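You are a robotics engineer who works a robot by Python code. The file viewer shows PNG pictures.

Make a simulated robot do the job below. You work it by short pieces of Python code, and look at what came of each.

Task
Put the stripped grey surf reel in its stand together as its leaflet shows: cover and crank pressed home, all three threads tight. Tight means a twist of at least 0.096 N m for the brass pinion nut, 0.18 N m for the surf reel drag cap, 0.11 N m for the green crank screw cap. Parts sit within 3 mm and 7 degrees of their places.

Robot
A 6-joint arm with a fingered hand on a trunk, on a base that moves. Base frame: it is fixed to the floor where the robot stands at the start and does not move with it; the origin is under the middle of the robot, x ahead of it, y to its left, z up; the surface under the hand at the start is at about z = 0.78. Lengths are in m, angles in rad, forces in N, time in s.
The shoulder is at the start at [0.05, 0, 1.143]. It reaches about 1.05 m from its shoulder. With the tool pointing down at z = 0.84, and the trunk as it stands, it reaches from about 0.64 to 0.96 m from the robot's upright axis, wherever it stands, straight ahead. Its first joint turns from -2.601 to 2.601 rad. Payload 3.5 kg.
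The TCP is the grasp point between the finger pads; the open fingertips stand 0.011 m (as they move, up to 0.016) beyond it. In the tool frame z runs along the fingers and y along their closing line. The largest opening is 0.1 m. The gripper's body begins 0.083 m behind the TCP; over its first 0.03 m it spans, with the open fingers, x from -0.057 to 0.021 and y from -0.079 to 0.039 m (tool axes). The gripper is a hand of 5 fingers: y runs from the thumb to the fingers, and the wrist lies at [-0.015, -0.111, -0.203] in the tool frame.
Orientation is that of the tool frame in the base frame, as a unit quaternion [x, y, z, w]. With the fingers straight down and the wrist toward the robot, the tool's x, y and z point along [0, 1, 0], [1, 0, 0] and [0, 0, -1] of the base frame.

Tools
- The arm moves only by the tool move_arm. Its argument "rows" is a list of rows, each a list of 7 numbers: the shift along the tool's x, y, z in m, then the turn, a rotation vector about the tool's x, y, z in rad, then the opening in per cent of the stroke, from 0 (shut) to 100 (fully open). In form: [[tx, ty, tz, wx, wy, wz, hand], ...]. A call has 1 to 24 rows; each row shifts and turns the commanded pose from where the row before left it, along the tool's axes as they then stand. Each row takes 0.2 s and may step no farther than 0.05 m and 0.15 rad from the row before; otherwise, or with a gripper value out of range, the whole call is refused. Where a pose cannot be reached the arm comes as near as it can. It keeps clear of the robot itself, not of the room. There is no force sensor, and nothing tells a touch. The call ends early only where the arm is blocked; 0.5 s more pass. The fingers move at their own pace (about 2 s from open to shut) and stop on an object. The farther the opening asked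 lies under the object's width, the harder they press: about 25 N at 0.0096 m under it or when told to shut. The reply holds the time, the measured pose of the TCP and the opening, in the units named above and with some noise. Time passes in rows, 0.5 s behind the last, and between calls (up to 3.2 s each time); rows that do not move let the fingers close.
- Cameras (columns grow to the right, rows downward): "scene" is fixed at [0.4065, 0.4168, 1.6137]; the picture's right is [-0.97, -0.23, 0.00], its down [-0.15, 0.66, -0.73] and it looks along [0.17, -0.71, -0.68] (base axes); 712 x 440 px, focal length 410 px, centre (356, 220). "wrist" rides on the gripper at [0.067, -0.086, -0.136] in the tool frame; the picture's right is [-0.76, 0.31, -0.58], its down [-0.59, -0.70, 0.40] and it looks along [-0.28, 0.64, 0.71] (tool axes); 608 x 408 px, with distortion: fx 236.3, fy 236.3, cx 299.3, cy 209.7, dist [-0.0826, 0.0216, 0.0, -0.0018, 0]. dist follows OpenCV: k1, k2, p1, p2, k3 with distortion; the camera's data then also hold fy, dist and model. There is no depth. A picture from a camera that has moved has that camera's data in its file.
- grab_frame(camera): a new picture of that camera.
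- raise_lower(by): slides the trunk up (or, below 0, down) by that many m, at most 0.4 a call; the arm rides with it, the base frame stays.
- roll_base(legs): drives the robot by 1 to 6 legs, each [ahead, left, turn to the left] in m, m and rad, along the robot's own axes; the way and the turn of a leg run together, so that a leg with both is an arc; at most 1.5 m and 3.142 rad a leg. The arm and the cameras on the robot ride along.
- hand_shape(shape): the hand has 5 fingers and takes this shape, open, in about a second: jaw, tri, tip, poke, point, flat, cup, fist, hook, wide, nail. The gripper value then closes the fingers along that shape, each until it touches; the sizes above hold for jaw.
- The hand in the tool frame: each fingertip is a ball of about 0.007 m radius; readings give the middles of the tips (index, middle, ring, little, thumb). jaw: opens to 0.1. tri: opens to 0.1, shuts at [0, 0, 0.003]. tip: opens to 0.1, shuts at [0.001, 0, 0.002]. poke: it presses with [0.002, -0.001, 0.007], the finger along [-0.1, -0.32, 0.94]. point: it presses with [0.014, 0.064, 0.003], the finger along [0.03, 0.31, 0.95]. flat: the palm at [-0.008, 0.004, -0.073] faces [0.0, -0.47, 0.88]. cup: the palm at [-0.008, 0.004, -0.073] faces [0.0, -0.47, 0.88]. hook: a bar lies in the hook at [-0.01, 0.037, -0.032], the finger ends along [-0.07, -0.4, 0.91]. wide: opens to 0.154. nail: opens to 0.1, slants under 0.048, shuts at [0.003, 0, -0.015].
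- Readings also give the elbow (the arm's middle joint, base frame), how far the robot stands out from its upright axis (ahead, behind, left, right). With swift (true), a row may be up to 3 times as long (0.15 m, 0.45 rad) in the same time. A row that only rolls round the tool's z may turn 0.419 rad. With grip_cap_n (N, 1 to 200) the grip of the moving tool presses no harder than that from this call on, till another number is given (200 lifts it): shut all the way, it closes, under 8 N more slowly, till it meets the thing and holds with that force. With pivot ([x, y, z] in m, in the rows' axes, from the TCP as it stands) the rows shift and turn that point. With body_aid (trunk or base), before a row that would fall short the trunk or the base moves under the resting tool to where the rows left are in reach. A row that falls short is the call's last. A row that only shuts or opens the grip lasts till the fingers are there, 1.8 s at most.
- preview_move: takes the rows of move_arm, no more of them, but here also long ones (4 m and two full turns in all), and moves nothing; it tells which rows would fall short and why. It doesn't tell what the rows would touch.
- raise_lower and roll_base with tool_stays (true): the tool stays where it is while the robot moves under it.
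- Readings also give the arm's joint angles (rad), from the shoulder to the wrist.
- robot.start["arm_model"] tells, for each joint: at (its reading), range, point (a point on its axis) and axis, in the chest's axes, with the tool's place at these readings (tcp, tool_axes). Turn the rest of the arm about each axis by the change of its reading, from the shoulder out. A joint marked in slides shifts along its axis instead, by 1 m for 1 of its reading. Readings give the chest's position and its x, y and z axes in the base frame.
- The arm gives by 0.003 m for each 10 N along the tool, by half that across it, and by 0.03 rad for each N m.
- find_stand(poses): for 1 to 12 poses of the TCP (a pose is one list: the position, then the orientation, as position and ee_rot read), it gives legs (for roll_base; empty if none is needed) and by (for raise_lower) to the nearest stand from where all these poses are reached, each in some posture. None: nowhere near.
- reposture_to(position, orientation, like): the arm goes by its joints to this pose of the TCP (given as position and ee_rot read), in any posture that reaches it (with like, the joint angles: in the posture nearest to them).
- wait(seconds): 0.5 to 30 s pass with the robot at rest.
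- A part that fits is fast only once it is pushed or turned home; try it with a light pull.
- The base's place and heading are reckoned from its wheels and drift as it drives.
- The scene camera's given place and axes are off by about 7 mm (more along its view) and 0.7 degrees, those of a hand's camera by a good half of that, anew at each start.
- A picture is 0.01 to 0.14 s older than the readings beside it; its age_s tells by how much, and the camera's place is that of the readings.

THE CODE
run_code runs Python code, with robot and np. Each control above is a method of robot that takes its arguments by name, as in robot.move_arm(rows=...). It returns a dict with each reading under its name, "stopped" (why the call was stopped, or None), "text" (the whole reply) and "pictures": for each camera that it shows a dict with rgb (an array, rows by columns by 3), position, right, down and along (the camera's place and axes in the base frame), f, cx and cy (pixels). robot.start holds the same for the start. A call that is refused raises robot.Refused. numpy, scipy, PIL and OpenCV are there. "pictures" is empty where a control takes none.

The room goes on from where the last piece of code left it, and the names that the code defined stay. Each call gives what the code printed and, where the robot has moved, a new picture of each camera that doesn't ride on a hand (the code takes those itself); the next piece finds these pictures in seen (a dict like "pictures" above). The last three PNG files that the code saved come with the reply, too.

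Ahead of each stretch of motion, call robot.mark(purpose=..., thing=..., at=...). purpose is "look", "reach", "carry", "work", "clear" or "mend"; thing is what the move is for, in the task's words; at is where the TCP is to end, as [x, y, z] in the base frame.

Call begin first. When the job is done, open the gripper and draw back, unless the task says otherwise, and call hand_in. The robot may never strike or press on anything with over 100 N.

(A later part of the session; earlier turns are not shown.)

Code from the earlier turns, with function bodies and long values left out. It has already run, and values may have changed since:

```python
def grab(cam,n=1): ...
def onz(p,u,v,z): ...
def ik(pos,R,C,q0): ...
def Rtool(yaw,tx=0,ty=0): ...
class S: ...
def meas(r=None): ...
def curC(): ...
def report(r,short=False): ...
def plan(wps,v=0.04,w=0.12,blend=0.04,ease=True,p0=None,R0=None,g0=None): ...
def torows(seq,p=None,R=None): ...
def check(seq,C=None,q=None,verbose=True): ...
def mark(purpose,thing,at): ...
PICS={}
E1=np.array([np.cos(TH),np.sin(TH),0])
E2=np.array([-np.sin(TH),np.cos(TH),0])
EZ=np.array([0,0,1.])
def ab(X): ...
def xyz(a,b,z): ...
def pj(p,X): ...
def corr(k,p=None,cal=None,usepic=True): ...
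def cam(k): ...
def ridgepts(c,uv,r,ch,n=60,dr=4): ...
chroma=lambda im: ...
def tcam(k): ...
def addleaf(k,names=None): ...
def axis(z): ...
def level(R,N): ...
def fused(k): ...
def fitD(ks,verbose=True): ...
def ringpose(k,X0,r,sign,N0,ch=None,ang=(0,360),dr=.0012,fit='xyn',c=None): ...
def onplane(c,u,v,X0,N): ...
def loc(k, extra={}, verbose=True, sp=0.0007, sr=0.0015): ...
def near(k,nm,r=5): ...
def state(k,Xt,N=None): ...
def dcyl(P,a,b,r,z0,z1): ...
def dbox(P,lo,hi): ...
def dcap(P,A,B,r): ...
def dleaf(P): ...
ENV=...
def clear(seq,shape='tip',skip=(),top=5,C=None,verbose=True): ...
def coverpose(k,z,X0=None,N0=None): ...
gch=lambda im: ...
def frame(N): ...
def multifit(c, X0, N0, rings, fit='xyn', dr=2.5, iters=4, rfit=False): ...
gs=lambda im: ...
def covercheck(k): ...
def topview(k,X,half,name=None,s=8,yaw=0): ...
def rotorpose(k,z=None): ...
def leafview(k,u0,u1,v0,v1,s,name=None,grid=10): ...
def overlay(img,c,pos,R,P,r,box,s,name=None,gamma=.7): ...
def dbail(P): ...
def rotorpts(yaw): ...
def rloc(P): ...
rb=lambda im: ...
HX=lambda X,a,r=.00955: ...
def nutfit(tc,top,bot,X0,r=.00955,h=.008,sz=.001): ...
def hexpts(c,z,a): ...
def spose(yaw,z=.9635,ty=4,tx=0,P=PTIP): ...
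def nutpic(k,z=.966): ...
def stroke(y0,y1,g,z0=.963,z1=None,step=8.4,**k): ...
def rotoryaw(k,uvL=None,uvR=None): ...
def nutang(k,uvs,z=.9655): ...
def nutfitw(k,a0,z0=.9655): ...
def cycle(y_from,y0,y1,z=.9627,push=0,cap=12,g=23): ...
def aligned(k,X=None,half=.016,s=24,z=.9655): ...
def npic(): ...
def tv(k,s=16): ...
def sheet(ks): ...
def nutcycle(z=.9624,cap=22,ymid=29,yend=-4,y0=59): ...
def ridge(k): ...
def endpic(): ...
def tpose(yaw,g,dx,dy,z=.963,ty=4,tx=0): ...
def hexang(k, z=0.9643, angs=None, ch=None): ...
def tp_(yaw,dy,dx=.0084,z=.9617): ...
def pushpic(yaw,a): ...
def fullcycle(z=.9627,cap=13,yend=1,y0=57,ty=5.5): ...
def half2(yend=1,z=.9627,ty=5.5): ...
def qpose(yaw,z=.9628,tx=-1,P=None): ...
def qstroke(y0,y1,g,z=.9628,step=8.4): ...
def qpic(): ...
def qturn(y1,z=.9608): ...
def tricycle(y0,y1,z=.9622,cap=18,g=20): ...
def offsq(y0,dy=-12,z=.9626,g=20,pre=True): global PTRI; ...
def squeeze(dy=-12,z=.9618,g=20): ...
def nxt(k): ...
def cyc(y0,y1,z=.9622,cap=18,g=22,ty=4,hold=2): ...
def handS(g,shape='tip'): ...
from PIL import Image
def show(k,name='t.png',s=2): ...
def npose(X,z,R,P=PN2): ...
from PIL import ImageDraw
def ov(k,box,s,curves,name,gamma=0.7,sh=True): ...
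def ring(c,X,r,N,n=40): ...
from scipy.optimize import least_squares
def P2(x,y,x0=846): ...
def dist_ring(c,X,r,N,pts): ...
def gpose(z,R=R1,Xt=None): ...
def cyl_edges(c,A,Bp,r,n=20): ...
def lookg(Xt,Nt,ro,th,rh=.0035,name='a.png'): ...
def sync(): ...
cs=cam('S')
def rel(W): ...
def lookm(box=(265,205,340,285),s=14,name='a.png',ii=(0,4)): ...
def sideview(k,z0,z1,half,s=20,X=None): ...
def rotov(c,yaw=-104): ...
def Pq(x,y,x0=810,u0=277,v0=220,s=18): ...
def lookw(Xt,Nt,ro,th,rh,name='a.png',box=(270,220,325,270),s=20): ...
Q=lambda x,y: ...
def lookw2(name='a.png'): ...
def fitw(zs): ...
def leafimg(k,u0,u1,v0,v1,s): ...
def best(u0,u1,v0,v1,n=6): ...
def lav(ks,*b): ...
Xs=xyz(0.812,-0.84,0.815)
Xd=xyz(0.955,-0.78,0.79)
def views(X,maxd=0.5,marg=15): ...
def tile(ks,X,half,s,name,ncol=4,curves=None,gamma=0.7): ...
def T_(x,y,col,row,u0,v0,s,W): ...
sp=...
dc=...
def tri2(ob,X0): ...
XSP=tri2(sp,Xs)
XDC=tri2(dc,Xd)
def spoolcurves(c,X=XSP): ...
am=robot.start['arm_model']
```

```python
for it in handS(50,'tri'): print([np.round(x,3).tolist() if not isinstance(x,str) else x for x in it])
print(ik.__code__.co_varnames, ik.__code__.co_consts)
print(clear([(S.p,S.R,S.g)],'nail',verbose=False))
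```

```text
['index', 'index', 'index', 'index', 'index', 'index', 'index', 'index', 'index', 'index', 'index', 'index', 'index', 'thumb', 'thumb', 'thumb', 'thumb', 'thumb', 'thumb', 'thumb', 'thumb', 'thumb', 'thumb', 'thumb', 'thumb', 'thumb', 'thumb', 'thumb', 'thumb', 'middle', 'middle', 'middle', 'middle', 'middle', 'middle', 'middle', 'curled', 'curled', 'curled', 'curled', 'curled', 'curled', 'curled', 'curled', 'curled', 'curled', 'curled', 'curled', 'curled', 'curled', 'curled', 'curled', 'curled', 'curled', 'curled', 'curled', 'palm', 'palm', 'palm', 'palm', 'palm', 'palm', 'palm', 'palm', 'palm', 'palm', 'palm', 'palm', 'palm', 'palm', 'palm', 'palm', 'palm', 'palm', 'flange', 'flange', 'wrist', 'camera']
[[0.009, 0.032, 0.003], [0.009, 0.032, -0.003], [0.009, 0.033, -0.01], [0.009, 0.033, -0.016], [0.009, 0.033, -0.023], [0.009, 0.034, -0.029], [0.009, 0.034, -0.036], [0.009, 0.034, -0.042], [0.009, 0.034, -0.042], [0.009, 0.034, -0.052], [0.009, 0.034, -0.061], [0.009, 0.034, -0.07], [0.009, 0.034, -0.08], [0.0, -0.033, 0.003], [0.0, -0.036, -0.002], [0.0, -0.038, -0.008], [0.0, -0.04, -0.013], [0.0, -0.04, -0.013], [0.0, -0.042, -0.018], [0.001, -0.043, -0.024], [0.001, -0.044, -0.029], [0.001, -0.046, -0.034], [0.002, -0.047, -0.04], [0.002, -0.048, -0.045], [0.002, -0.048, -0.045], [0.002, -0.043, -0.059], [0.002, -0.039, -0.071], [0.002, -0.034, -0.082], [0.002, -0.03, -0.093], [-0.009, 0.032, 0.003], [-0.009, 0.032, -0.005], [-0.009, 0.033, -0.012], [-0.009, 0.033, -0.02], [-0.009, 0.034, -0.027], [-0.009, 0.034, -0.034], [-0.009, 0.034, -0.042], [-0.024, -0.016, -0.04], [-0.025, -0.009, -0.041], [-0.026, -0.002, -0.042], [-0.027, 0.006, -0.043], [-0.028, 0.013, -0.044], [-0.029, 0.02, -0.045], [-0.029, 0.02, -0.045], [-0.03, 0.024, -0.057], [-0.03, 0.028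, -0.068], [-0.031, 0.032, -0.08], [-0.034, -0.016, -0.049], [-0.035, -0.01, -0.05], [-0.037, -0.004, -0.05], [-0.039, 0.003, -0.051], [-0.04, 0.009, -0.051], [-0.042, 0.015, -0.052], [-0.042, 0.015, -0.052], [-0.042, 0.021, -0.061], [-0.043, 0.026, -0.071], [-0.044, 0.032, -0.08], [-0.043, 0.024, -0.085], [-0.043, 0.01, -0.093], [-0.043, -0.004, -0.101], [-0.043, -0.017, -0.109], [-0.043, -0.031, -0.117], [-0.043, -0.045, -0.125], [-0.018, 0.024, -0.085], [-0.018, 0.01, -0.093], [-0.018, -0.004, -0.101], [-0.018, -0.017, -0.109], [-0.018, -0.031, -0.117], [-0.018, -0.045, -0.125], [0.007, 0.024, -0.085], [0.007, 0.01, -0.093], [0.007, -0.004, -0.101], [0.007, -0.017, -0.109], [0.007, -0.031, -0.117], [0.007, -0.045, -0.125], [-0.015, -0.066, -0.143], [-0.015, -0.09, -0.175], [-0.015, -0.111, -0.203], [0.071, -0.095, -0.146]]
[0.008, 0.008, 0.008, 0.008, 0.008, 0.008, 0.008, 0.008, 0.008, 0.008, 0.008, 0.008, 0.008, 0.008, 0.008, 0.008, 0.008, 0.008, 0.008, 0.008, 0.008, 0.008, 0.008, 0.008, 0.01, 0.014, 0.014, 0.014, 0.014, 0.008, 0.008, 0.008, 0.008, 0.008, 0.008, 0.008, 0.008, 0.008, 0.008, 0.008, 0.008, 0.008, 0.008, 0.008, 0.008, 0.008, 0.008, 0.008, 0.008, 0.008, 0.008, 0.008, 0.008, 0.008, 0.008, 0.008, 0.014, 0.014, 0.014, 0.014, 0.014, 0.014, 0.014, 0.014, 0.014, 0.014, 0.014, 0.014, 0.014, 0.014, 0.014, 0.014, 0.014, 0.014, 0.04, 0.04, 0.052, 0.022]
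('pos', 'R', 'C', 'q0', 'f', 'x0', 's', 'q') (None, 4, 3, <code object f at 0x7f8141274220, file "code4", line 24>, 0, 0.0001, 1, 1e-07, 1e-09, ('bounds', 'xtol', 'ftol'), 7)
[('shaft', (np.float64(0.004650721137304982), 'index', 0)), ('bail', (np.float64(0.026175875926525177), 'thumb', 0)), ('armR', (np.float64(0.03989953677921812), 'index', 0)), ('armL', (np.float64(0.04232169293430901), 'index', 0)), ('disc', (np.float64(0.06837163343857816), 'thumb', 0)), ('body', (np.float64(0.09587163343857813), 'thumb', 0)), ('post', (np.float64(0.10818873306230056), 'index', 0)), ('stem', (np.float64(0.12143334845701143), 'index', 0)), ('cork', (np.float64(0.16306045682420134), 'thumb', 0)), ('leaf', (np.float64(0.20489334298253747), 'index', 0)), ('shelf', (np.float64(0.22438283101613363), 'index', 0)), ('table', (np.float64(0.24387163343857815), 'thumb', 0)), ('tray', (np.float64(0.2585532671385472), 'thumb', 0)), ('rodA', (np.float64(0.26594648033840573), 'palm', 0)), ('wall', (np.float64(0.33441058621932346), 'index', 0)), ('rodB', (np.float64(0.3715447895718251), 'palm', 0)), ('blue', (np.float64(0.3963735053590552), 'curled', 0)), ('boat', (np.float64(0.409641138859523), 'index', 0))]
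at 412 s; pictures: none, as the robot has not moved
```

```python
def Tq(x,y,col,row,u0,v0): return T_(x,y,col,row,u0,v0,12,480)
eL={'w22':Tq(178,112,0,0,328,91),'w21':Tq(668,132,1,0,317,112),'w16':Tq(1185,163,2,0,320,51),'w151':Tq(1722,172,3,0,386,287),'w120':Tq(275,665,0,1,385,277),'w33':Tq(1148,657,2,1,169,56)}
eR={'w22':Tq(398,230,0,0,328,91),'w21':Tq(866,245,1,0,317,112),'w151':Tq(1742,312,3,0,386,287),'w120':Tq(302,800,0,1,385,277),'w33':Tq(1297,728,2,1,169,56)}
a_=tri2(eL,XDC); b_=tri2(eR,XDC); d=a_-b_; print('len',np.linalg.norm(d),'table dir',np.degrees(np.arctan2(d@E2,d@E1)))
from scipy.spatial.transform import Rotation as Rot
def Cof(a,b,hd,z=1.142):
    C=np.eye(4); C[:3,:3]=Rot.from_euler('z',hd-14,degrees=True).as_matrix(); C[:3,3]=xyz(a,b,z); return C
def evalpose(p,R,g,shape,C,skip=()):
    q,e=ik(p,R,C,np.array([0,1.7,0,0.15,0,-1.0,0]))
    res=clear([(p,R,g)],shape,skip=skip,C=C,verbose=False)
    return q,e,[(n,round(v[0]*1e3),v[1]) for n,v in res[:3]]
print(ab(np.array([-0.124,-0.2905,0])))
for a0,b0 in [(0.10,-1.08),(0.10,-1.15),(0.10,-1.2),(0.12,-1.15)]:
  for zc in (1.142,):
    C=Cof(a0,b0,20,zc); print('stand',a0,b0)
    for nm,X,yaws,g in [('spool',[XSP[0],XSP[1],0.826],(0,20,45),80),('cap',[XDC[0],XDC[1],0.797],(0,20,45,60),40),('reel',axis(1.01),(0,30),50)]:
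        for yw in yaws:
            q,e,cl=evalpose(np.array(X),Rtool(yw-14),g,'tri',C,skip=('table','shaft','armL','armR','bail','disc'))
            print('  ',nm,yw,np.round(q,2),round(e,4),cl)
```

```text
[ 0.7584 -0.9977  0.7972] ab [ 0.9772 -0.7846  0.7972] {'w22': array([0.6, 0.4]), 'w21': array([-0.6,  0.2]), 'w16': array([ 0.2, -0.5]), 'w151': array([0.1, 0. ]), 'w120': array([ 0.3, -0.1]), 'w33': array([-0.4, -0.1])}
[ 0.7279 -1.0026  0.7992] ab [ 0.9488 -0.7968  0.7992] {'w22': array([0.3, 0.1]), 'w21': array([-0.7,  0. ]), 'w151': array([0.2, 0. ]), 'w120': array([0.1, 0.1]), 'w33': array([ 0.2, -0.2])}
len 0.03100133925786725 table dir 23.195843539380434
[-0.05   -0.3119  0.    ]
stand 0.1 -1.08
   spool 0 [-0.01  1.38  0.    0.12 -0.3  -0.79  0.5 ] 0.0 [('rodB', -29, 'wrist'), ('rodA', 46, 'camera'), ('blue', 47, 'index')]
   spool 20 [ 0.06  1.38  0.    0.12  0.05 -0.74 -0.08] 0.0 [('rodB', -25, 'camera'), ('blue', 31, 'index'), ('rodA', 78, 'camera')]
   spool 45 [ 0.13  1.39  0.    0.14  0.44 -0.87 -0.76] 0.0 [('rodB', 2, 'camera'), ('blue', 15, 'index'), ('rodA', 129, 'camera')]
   cap 0 [ 0.    1.38  0.    0.28 -0.29 -0.79  0.49] 0.0 [('rodB', -29, 'forearm'), ('wall', 34, 'index'), ('blue', 42, 'thumb')]
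   cap 20 [ 0.05  1.38  0.    0.28  0.05 -0.74 -0.08] 0.0 [('rodB', 0, 'forearm'), ('wall', 23, 'curled'), ('blue', 53, 'thumb')]
   cap 45 [ 0.11  1.39  0.    0.3   0.43 -0.86 -0.74] 0.0 [('wall', 14, 'curled'), ('rodB', 32, 'forearm'), ('blue', 71, 'thumb')]
   cap 60 [ 0.14  1.39  0.    0.33  0.56 -1.   -1.05] 0.0 [('wall', 13, 'palm'), ('rodB', 47, 'forearm'), ('blue', 74, 'index')]
   reel 0 [-0.7   1.66  0.    0.31 -0.56 -1.34  1.09] 0.0 [('body', 73, 'middle'), ('post', 78, 'middle'), ('stem', 94, 'middle')]
   reel 30 [-0.64  1.66  0.    0.28 -0.31 -1.09  0.52] 0.0 [('body', 73, 'middle'), ('post', 78, 'middle'), ('stem', 94, 'middle')]
stand 0.1 -1.15
   spool 0 [-0.11  1.39  0.    0.15 -0.37 -0.83  0.64] 0.0 [('rodB', -29, 'wrist'), ('rodA', 46, 'camera'), ('blue', 47, 'index')]
   spool 20 [-0.05  1.39  0.    0.15 -0.04 -0.74  0.07] 0.0 [('rodB', -25, 'camera'), ('blue', 31, 'index'), ('rodA', 78, 'camera')]
   spool 45 [ 0.02  1.39  0.    0.16  0.37 -0.83 -0.63] 0.0 [('rodB', 2, 'camera'), ('blue', 15, 'index'), ('rodA', 129, 'camera')]
   cap 0 [-0.08  1.39  0.    0.31 -0.35 -0.82  0.6 ] 0.0 [('rodB', -18, 'forearm'), ('wall', 34, 'index'), ('blue', 42, 'thumb')]
   cap 20 [-0.03  1.39  0.    0.31 -0.03 -0.74  0.05] 0.0 [('rodB', 12, 'forearm'), ('wall', 23, 'curled'), ('blue', 53, 'thumb')]
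   cap 45 [ 0.02  1.39  0.    0.32  0.37 -0.83 -0.63] 0.0 [('wall', 14, 'curled'), ('rodB', 47, 'forearm'), ('blue', 71, 'thumb')]
   cap 60 [ 0.05  1.39  0.    0.33  0.53 -0.94 -0.96] 0.0091 [('wall', 13, 'palm'), ('rodB', 65, 'forearm'), ('blue', 74, 'index')]
   reel 0 [-0.74  1.65  0.    0.33 -0.58 -1.29  1.14] 0.0339 [('body', 73, 'middle'), ('post', 78, 'middle'), ('stem', 94, 'middle')]
   reel 30 [-0.68  1.66  0.    0.33 -0.34 -1.09  0.58] 0.0054 [('body', 73, 'middle'), ('post', 78, 'middle'), ('stem', 94, 'middle')]
stand 0.1 -1.2
   spool 0 [-0.18  1.4   0.    0.18 -0.41 -0.86  0.72] 0.0 [('rodB', -29, 'wrist'), ('rodA', 46, 'camera'), ('blue', 47, 'index')]
   spool 20 [-0.12  1.39  0.    0.17 -0.11 -0.76  0.18] 0.0 [('rodB', -25, 'camera'), ('blue', 31, 'index'), ('rodA', 78, 'camera')]
   spool 45 [-0.05  1.4   0.    0.18  0.32 -0.81 -0.53] 0.0 [('rodB', 2, 'camera'), ('blue', 15, 'index'), ('rodA', 129, 'camera')]
   cap 0 [-0.14  1.39  0.    0.33 -0.39 -0.84  0.67] 0.0008 [('rodB', -11, 'forearm'), ('wall', 34, 'index'), ('blue', 42, 'thumb')]
   cap 20 [-0.09  1.39  0.    0.33 -0.08 -0.75  0.13] 0.0 [('rodB', 20, 'forearm'), ('wall', 23, 'curled'), ('blue', 53, 'thumb')]
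   cap 45 [-0.03  1.39  0.    0.33  0.33 -0.8  -0.56] 0.0072 [('wall', 14, 'curled'), ('rodB', 58, 'forearm'), ('blue', 71, 'thumb')]
   cap 60 [-0.01  1.39  0.    0.33  0.5  -0.89 -0.9 ] 0.0222 [('wall', 13, 'palm'), ('blue', 74, 'index'), ('rodB', 76, 'forearm')]
   reel 0 [-0.76  1.64  0.    0.33 -0.59 -1.22  1.18] 0.0696 [('body', 73, 'middle'), ('post', 78, 'middle'), ('stem', 94, 'middle')]
   reel 30 [-0.71  1.64  0.    0.33 -0.36 -1.02  0.62] 0.0407 [('body', 73, 'middle'), ('post', 78, 'middle'), ('stem', 94, 'middle')]
stand 0.12 -1.15
   spool 0 [-0.13  1.39  0.    0.13 -0.38 -0.83  0.66] 0.0 [('rodB', -29, 'wrist'), ('rodA', 46, 'camera'), ('blue', 47, 'index')]
   spool 20 [-0.06  1.38  0.    0.13 -0.06 -0.74  0.09] 0.0 [('rodB', -25, 'camera'), ('blue', 31, 'index'), ('rodA', 78, 'camera')]
   spool 45 [ 0.01  1.39  0.    0.14  0.36 -0.83 -0.62] 0.0 [('rodB', 2, 'camera'), ('blue', 15, 'index'), ('rodA', 129, 'camera')]
   cap 0 [-0.09  1.39  0.    0.29 -0.36 -0.82  0.61] 0.0 [('rodB', -17, 'forearm'), ('wall', 34, 'index'), ('blue', 42, 'thumb')]
   cap 20 [-0.04  1.38  0.    0.29 -0.04 -0.74  0.06] 0.0 [('rodB', 14, 'forearm'), ('wall', 23, 'curled'), ('blue', 53, 'thumb')]
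   cap 45 [ 0.02  1.39  0.    0.3   0.37 -0.83 -0.62] 0.0 [('wall', 14, 'curled'), ('rodB', 49, 'forearm'), ('blue', 71, 'thumb')]
   cap 60 [ 0.04  1.39  0.    0.32  0.52 -0.95 -0.95] 0.0 [('wall', 13, 'palm'), ('rodB', 67, 'forearm'), ('blue', 74, 'index')]
   reel 0 [-0.76  1.65  0.    0.33 -0.58 -1.31  1.15] 0.0266 [('body', 73, 'middle'), ('post', 78, 'middle'), ('stem', 94, 'middle')]
   reel 30 [-0.7   1.66  0.    0.33 -0.35 -1.11  0.6 ] 0.0 [('body', 73, 'middle'), ('post', 78, 'middle'), ('stem', 94, 'middle')]
at 412 s; pictures: none, as the robot has not moved
```

```python
ps=PICS['sc171']
ov(ps,(400,100,560,300),6,[],'a.png',0.7)
for nm,uv in [('legfoot',(443,273))]: print(nm,ab(onz(cs,*uv,0.0)))
def rods(c): return [cyl_edges(c,xyz(0.693,-0.698,0.79),xyz(0.693,-0.698,1.09),0.006,16),cyl_edges(c,xyz(0.69,-0.815,0.79),xyz(0.69,-0.815,1.09),0.015,16),pj(c,np.array([xyz(1.04,b,0.779) for b in np.arange(-0.93,-0.58,0.02)]))]
ims=[np.array(ov(k,(0,0,608,408),1.5,rods(cam(k)),None,0.8,sh=False)) for k in ['w16','w21','w29','w1']]
Image.fromarray(np.vstack([np.hstack(ims[:2]),np.hstack(ims[2:])])).save('b.png')
ov(ps,(385,40,465,160),9,rods(cs),'c.png',0.7)
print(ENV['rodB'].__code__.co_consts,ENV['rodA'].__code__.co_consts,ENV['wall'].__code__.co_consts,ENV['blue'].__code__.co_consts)
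```

```text
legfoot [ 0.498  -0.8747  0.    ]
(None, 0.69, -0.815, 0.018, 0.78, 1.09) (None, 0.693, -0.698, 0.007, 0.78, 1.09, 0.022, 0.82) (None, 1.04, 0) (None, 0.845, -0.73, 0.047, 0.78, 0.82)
at 412 s; pictures: a.png, b.png, c.png
```

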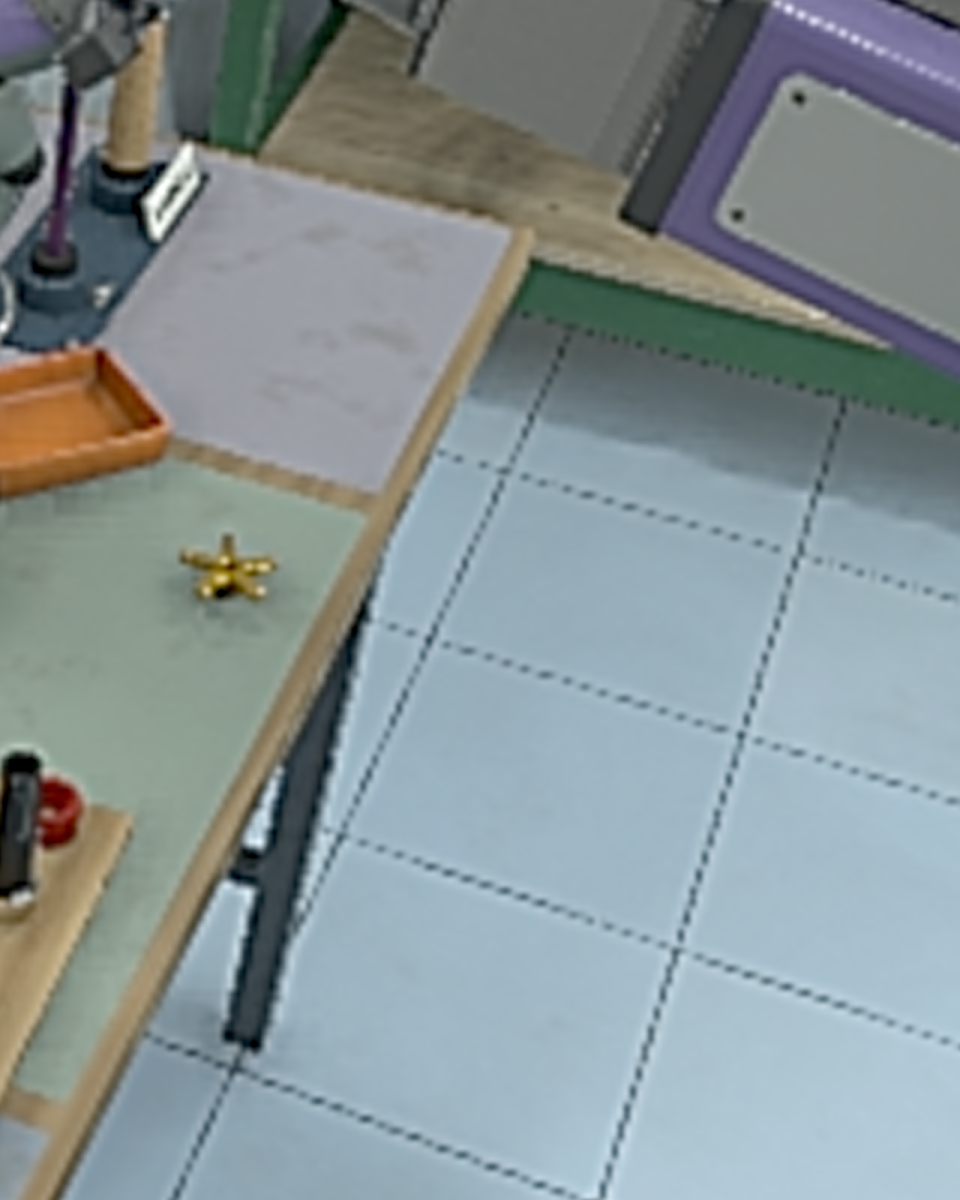

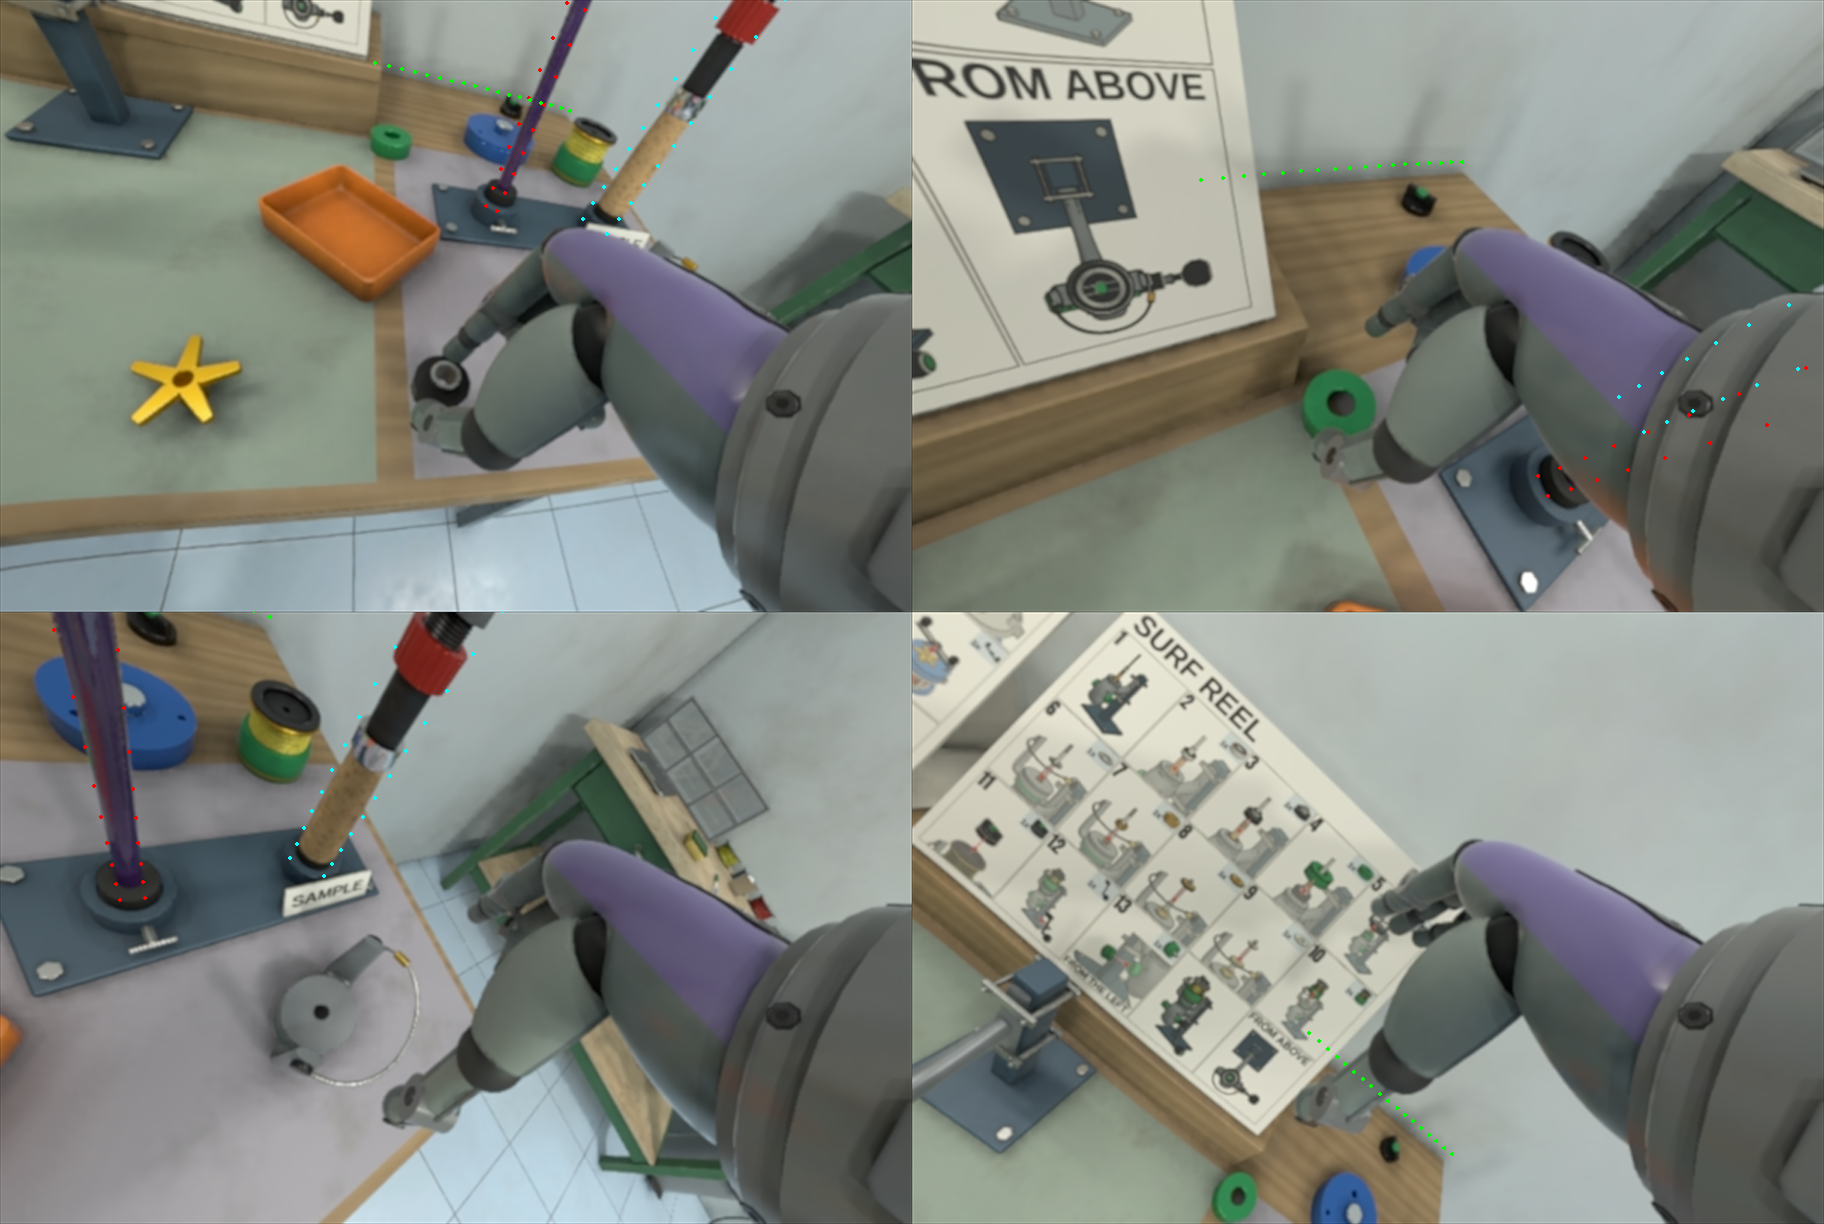

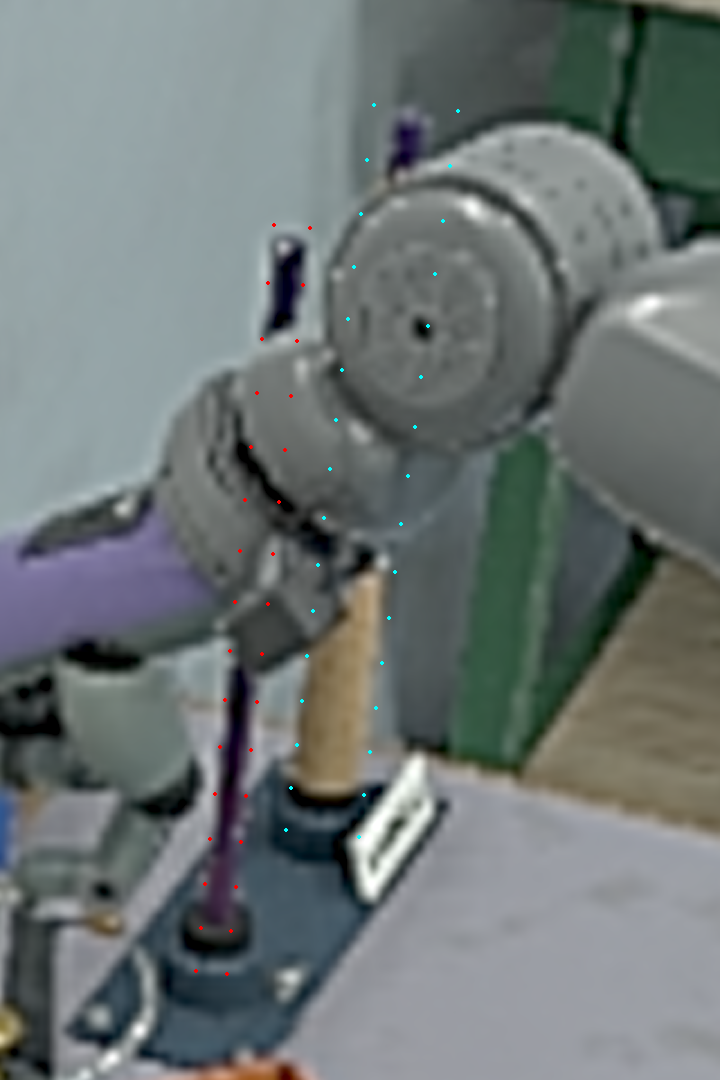

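```python
for a0,b0 in [(0.12,-1.10),(0.13,-1.09)]:
    C=Cof(a0,b0,14); print('stand',a0,b0,np.round(C[:2,3],3))
    for nm,X,cfg,g,sh in [('spool',[XSP[0],XSP[1],0.838],[(55,0,0),(60,0,0),(65,0,0),(70,0,0),(55,0,8),(45,0,12)],72,'tri'),('cap',[XDC[0],XDC[1],0.797],[(60,0,0),(68,0,0),(68,0,-8),(68,8,0),(68,-8,0),(75,0,-10)],30,'tip'),('reel',axis(1.015),[(0,0,0),(15,0,0),(30,0,0)],56,'tri'),('reelhi',axis(1.10),[(0,0,0),(15,0,0),(30,0,0)],56,'tri')]:
        for yw,tx,ty in cfg:
            R=Rtool(yw-14,tx,ty)
            q,e,cl=evalpose(np.array(X),R,g,sh,C,skip=('table','shaft'))
            print('  ',nm,(yw,tx,ty),np.round(q,2),round(e,4),cl)
```

```text
stand 0.12 -1.1 [-0.15  -1.096]
   spool (55, 0, 0) [ 0.    1.41  0.    0.14  0.51 -0.95 -0.92] 0.0 [('blue', 20, 'index'), ('rodB', 22, 'camera'), ('rodA', 142, 'index')]
   spool (60, 0, 0) [ 0.01  1.41  0.    0.15  0.55 -1.   -1.02] 0.0 [('blue', 20, 'index'), ('rodB', 33, 'camera'), ('rodA', 139, 'index')]
   spool (65, 0, 0) [ 0.02  1.41  0.    0.16  0.58 -1.06 -1.11] 0.0 [('blue', 20, 'index'), ('rodB', 43, 'camera'), ('rodA', 135, 'index')]
   spool (70, 0, 0) [ 0.03  1.41  0.    0.17  0.6  -1.11 -1.19] 0.0 [('blue', 20, 'index'), ('rodB', 53, 'camera'), ('rodA', 132, 'index')]
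   spool (55, 0, 8) [ 0.03  1.41  0.    0.16  0.6  -1.06 -0.91] 0.0 [('blue', 21, 'index'), ('rodB', 39, 'camera'), ('rodA', 142, 'index')]
   spool (45, 0, 12) [ 0.04  1.4   0.    0.15  0.59 -1.   -0.73] 0.0 [('blue', 23, 'index'), ('rodB', 30, 'camera'), ('rodA', 150, 'index')]
   cap (60, 0, 0) [-0.01  1.39  0.    0.31  0.55 -0.98 -1.01] 0.0 [('wall', 13, 'palm'), ('rodB', 55, 'forearm'), ('blue', 80, 'thumb')]
   cap (68, 0, 0) [ 0.01  1.39  0.    0.32  0.59 -1.06 -1.16] 0.0 [('wall', 13, 'palm'), ('rodB', 60, 'forearm'), ('blue', 77, 'index')]
   cap (68, 0, -8) [-0.02  1.39  0.    0.3   0.54 -0.94 -1.19] 0.0 [('wall', 25, 'palm'), ('rodB', 49, 'forearm'), ('blue', 71, 'index')]
   cap (68, 8, 0) [-0.02  1.41  0.    0.33  0.44 -1.12 -1.05] 0.0053 [('wall', 9, 'palm'), ('rodB', 40, 'forearm'), ('blue', 77, 'index')]
   cap (68, -8, 0) [ 0.03  1.37  0.    0.31  0.76 -1.01 -1.28] 0.0 [('wall', 18, 'palm'), ('blue', 77, 'index'), ('rodB', 77, 'forearm')]
   cap (75, 0, -10) [-0.01  1.39  0.    0.31  0.58 -0.98 -1.34] 0.0 [('wall', 29, 'palm'), ('rodB', 53, 'forearm'), ('blue', 66, 'index')]
   reel (0, 0, 0) [-0.84  1.67  0.    0.32 -0.57 -1.36  1.12] 0.0 [('bail', 10, 'thumb'), ('armL', 32, 'index'), ('armR', 32, 'middle')]
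   reel (15, 0, 0) [-0.81  1.67  0.    0.3  -0.48 -1.22  0.86] 0.0 [('bail', 10, 'thumb'), ('armL', 24, 'index'), ('armR', 32, 'thumb')]
   reel (30, 0, 0) [-0.78  1.67  0.    0.29 -0.33 -1.11  0.57] 0.0 [('bail', 9, 'thumb'), ('armL', 16, 'index'), ('armR', 24, 'thumb')]
   reelhi (0, 0, 0) [-0.84  1.77  0.    0.33 -0.57 -1.44  1.06] 0.0043 [('bail', 91, 'thumb'), ('armR', 97, 'middle'), ('armL', 98, 'index')]
   reelhi (15, 0, 0) [-0.81  1.77  0.    0.32 -0.46 -1.32  0.81] 0.0 [('bail', 91, 'thumb'), ('armL', 95, 'index'), ('armR', 98, 'thumb')]
   reelhi (30, 0, 0) [-0.78  1.78  0.    0.3  -0.31 -1.21  0.53] 0.0 [('bail', 90, 'thumb'), ('armL', 93, 'index'), ('armR', 95, 'thumb')]
stand 0.13 -1.09 [-0.138 -1.089]
   spool (55, 0, 0) [ 0.01  1.4   0.    0.13  0.51 -0.96 -0.93] 0.0 [('blue', 20, 'index'), ('rodB', 22, 'camera'), ('rodA', 142, 'index')]
   spool (60, 0, 0) [ 0.02  1.41  0.    0.14  0.55 -1.01 -1.03] 0.0 [('blue', 20, 'index'), ('rodB', 33, 'camera'), ('rodA', 139, 'index')]
   spool (65, 0, 0) [ 0.03  1.41  0.    0.15  0.58 -1.06 -1.12] 0.0 [('blue', 20, 'index'), ('rodB', 43, 'camera'), ('rodA', 135, 'index')]
   spool (70, 0, 0) [ 0.04  1.41  0.    0.15  0.61 -1.11 -1.21] 0.0 [('blue', 20, 'index'), ('rodB', 53, 'camera'), ('rodA', 132, 'index')]
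   spool (55, 0, 8) [ 0.05  1.4   0.    0.15  0.6  -1.06 -0.92] 0.0 [('blue', 21, 'index'), ('rodB', 39, 'camera'), ('rodA', 142, 'index')]
   spool (45, 0, 12) [ 0.05  1.39  0.    0.14  0.6  -1.   -0.75] 0.0 [('blue', 23, 'index'), ('rodB', 30, 'camera'), ('rodA', 150, 'index')]
   cap (60, 0, 0) [ 0.    1.39  0.    0.3   0.55 -0.98 -1.02] 0.0 [('wall', 13, 'palm'), ('rodB', 53, 'forearm'), ('blue', 80, 'thumb')]
   cap (68, 0, 0) [ 0.01  1.39  0.    0.31  0.6  -1.06 -1.17] 0.0 [('wall', 13, 'palm'), ('rodB', 58, 'forearm'), ('blue', 77, 'index')]
   cap (68, 0, -8) [-0.01  1.38  0.    0.29  0.54 -0.95 -1.21] 0.0 [('wall', 25, 'palm'), ('rodB', 48, 'forearm'), ('blue', 71, 'index')]
   cap (68, 8, 0) [-0.02  1.41  0.    0.33  0.44 -1.13 -1.06] 0.0 [('wall', 9, 'palm'), ('rodB', 38, 'forearm'), ('blue', 77, 'index')]
   cap (68, -8, 0) [ 0.04  1.36  0.    0.3   0.77 -1.02 -1.29] 0.0 [('wall', 18, 'palm'), ('rodB', 75, 'forearm'), ('blue', 77, 'index')]
   cap (75, 0, -10) [-0.    1.38  0.    0.29  0.58 -0.99 -1.35] 0.0 [('wall', 29, 'palm'), ('rodB', 51, 'forearm'), ('blue', 66, 'index')]
   reel (0, 0, 0) [-0.85  1.67  0.    0.31 -0.58 -1.37  1.12] 0.0 [('bail', 10, 'thumb'), ('armL', 32, 'index'), ('armR', 32, 'middle')]
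   reel (15, 0, 0) [-0.82  1.67  0.    0.29 -0.48 -1.23  0.86] 0.0 [('bail', 10, 'thumb'), ('armL', 24, 'index'), ('armR', 32, 'thumb')]
   reel (30, 0, 0) [-0.79  1.67  0.    0.28 -0.33 -1.11  0.57] 0.0 [('bail', 9, 'thumb'), ('armL', 16, 'index'), ('armR', 24, 'thumb')]
   reelhi (0, 0, 0) [-0.85  1.77  0.    0.32 -0.57 -1.46  1.06] 0.0 [('bail', 91, 'thumb'), ('armR', 97, 'middle'), ('armL', 98, 'index')]
   reelhi (15, 0, 0) [-0.82  1.78  0.    0.3  -0.46 -1.32  0.81] 0.0 [('bail', 91, 'thumb'), ('armL', 95, 'index'), ('armR', 98, 'thumb')]
   reelhi (30, 0, 0) [-0.79  1.78  0.    0.29 -0.32 -1.22  0.53] 0.0 [('bail', 90, 'thumb'), ('armL', 93, 'index'), ('armR', 95, 'thumb')]
at 412 s; pictures: none, as the robot has not moved
```

```python
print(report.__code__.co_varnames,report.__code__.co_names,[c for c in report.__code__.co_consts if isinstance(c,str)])
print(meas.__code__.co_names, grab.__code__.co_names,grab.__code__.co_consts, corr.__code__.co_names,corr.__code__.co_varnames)
p=grab('wrist',1); print({k:(np.shape(v) if k=='rgb' else v) for k,v in p.items()})
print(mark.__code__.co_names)
OFF={'R':np.eye(3),'t':np.zeros(3)}
def fixr(r):
    r=dict(r); R,t=OFF['R'],OFF['t']
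    r['raw']={k:r.get(k) for k in ('position','ee_rot','chest position','chest axes','elbow')}
    if r.get('position') is not None:
        r['position']=list(R@np.array(r['position'])+t)
        r['ee_rot']=list((Rot.from_matrix(R)*Rot.from_quat(r['ee_rot'])).as_quat())
        r['chest position']=list(np.round(R@np.array(r['chest position'])+t,4))
        r['chest axes']=[list(R@np.array(a)) for a in r['chest axes']]
    return r
if '_grab0' not in globals(): _grab0=grab
def grab(cam_,n=1):
    p=dict(_grab0(cam_,n))
    if cam_=='wrist':
        R,t=OFF['R'],OFF['t']
        p['position']=R@np.array(p['position'])+t
        for a in ('right','down','along'): p[a]=R@np.array(p[a])
    return p
def run(seq,short=False,**kw):
    for i in range(0,len(seq),24):
        ch=seq[i:i+24]
        r=fixr(robot.move_arm(rows=torows(ch),**kw))
        S.p,S.R,S.g=np.array(ch[-1][0],float).copy(),np.array(ch[-1][1]).copy(),ch[-1][2]
        S.last=r
        p=np.array(r['position']); R=Rot.from_quat(r['ee_rot']).as_matrix()
        print('t %.1f'%r['clock'],'pos',np.round(p,4),'err mm',np.round((p-S.p)*1e3,1),'rot err',np.round(np.degrees(Rot.from_matrix(R@S.R.T).as_rotvec()),2),'w',r['grip_width'],'q',r['joint angles'],'stop',r['stopped'])
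        if r['stopped'] or 'out of reach' in r['text'] or 'fell short' in r['text']:
            print(r['text']); sync(); break
    return r
def setoff(dR,dt):
    "apply a further correction world<-dR*world+dt to OFF, S and S.last"
    OFF['t']=dR@OFF['t']+dt; OFF['R']=dR@OFF['R']
    S.p=dR@S.p+dt; S.R=dR@S.R
    r=dict(S.last); r.update(r['raw']); S.last=fixr(r)
S.last=fixr(S.last)
Ru=Rtool(30-14)
pu=np.array([0.545,-0.52,1.14])
seq=plan([(S.p+[0,0,0.03],S.R,20,0.025),(pu,Ru,60,0.035)]); print(len(seq)); check(seq); clear(seq,'nail')
print(robot.preview_move(rows=torows(seq))['text'][:600])
```

```text
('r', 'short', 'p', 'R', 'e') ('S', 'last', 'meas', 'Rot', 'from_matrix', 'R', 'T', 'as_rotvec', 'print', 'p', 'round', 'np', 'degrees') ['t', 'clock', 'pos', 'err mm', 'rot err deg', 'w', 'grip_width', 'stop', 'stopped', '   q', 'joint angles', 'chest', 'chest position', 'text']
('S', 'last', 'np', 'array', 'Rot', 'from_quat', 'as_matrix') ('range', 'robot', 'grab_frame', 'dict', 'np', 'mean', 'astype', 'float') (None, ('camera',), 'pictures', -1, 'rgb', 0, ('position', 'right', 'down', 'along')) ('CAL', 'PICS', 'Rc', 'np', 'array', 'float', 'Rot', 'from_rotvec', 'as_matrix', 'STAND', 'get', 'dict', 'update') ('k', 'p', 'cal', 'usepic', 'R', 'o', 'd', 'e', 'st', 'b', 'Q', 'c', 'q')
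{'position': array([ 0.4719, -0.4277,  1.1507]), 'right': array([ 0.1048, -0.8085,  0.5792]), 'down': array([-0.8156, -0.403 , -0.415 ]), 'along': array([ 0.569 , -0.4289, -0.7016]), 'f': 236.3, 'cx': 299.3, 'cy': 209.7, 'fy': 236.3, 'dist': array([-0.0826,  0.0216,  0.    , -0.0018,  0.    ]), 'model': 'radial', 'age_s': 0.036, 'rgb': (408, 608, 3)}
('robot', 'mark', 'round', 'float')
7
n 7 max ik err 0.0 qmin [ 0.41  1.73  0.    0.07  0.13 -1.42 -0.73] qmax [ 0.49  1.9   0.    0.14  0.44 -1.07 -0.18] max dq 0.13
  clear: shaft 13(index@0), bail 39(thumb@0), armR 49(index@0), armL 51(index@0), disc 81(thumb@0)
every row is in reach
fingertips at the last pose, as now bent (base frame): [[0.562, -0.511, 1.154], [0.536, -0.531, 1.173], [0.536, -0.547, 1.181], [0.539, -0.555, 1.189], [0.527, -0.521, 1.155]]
at 412 s; pictures: scene
```

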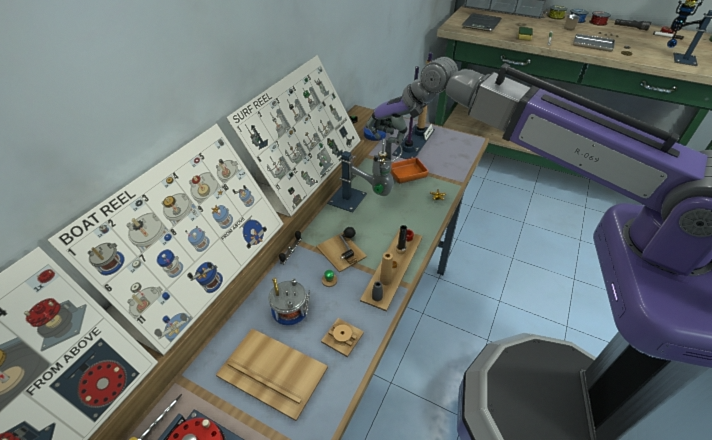

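```python
mark('reach','spool',[XSP[0],XSP[1],0.838])
r=run(seq,grip_cap_n=200)
r=fixr(robot.hand_shape(shape='tri')); S.last=r; S.g=100
kA=npic(); show(kA,'a.png',3)
pA,RA_=meas(); CA=curC(); scA=grab('scene',8); PICS['scA']=scA
r=robot.roll_base(legs=[[-0.013,-0.7985,0.0]]); S.last=fixr(r); print(r['text'])
kB=npic(); show(kB,'b.png',3)
```

```text
t 414.3 pos [ 0.5436 -0.5177  1.1382] err mm [-1.4  2.3 -1.8] rot err [-0.46  0.34  0.1 ] w 0.0595 q [0.487, 1.901, 0.0, 0.138, 0.431, -1.424, -0.731] stop None
w174 tips [0.0085, 0.055, 0.0003] [0.0009, -0.0576, 0.0031]
clock: 419.5
position: [0.5252, -1.3133, 1.1397]
ee_rot: [0.603, 0.797, -0.004, -0.001]
grip_width: 0.0999
shape: tri
fingertips: [[0.0085, 0.0562, -0.0007], [-0.0086, 0.0566, 0.0038], [-0.0242, -0.0169, -0.0411], [-0.0331, -0.0154, -0.0494], [-0.0002, -0.0579, 0.0029]]
joint angles: [0.485, 1.902, 0.0, 0.138, 0.431, -1.424, -0.73]
elbow: [0.3409, -1.3126, 1.3098]
trunk travel left (down, up): [-0.638, 0.072]
robot x, y, heading: [-0.1428, -1.0802, -0.009]
stands out: [0.742, 0.343, 0.31, 0.328]
chest position: [-0.1419, -1.0796, 1.1429]
chest axes: [[1.0, -0.0088, -0.0007], [0.0088, 1.0, -0.0003], [0.0007, 0.0003, 1.0]]
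w175 tips [0.0085, 0.0562, -0.0007] [-0.0002, -0.0579, 0.0029]
at 420 s; pictures: scene, a.png, b.png
```

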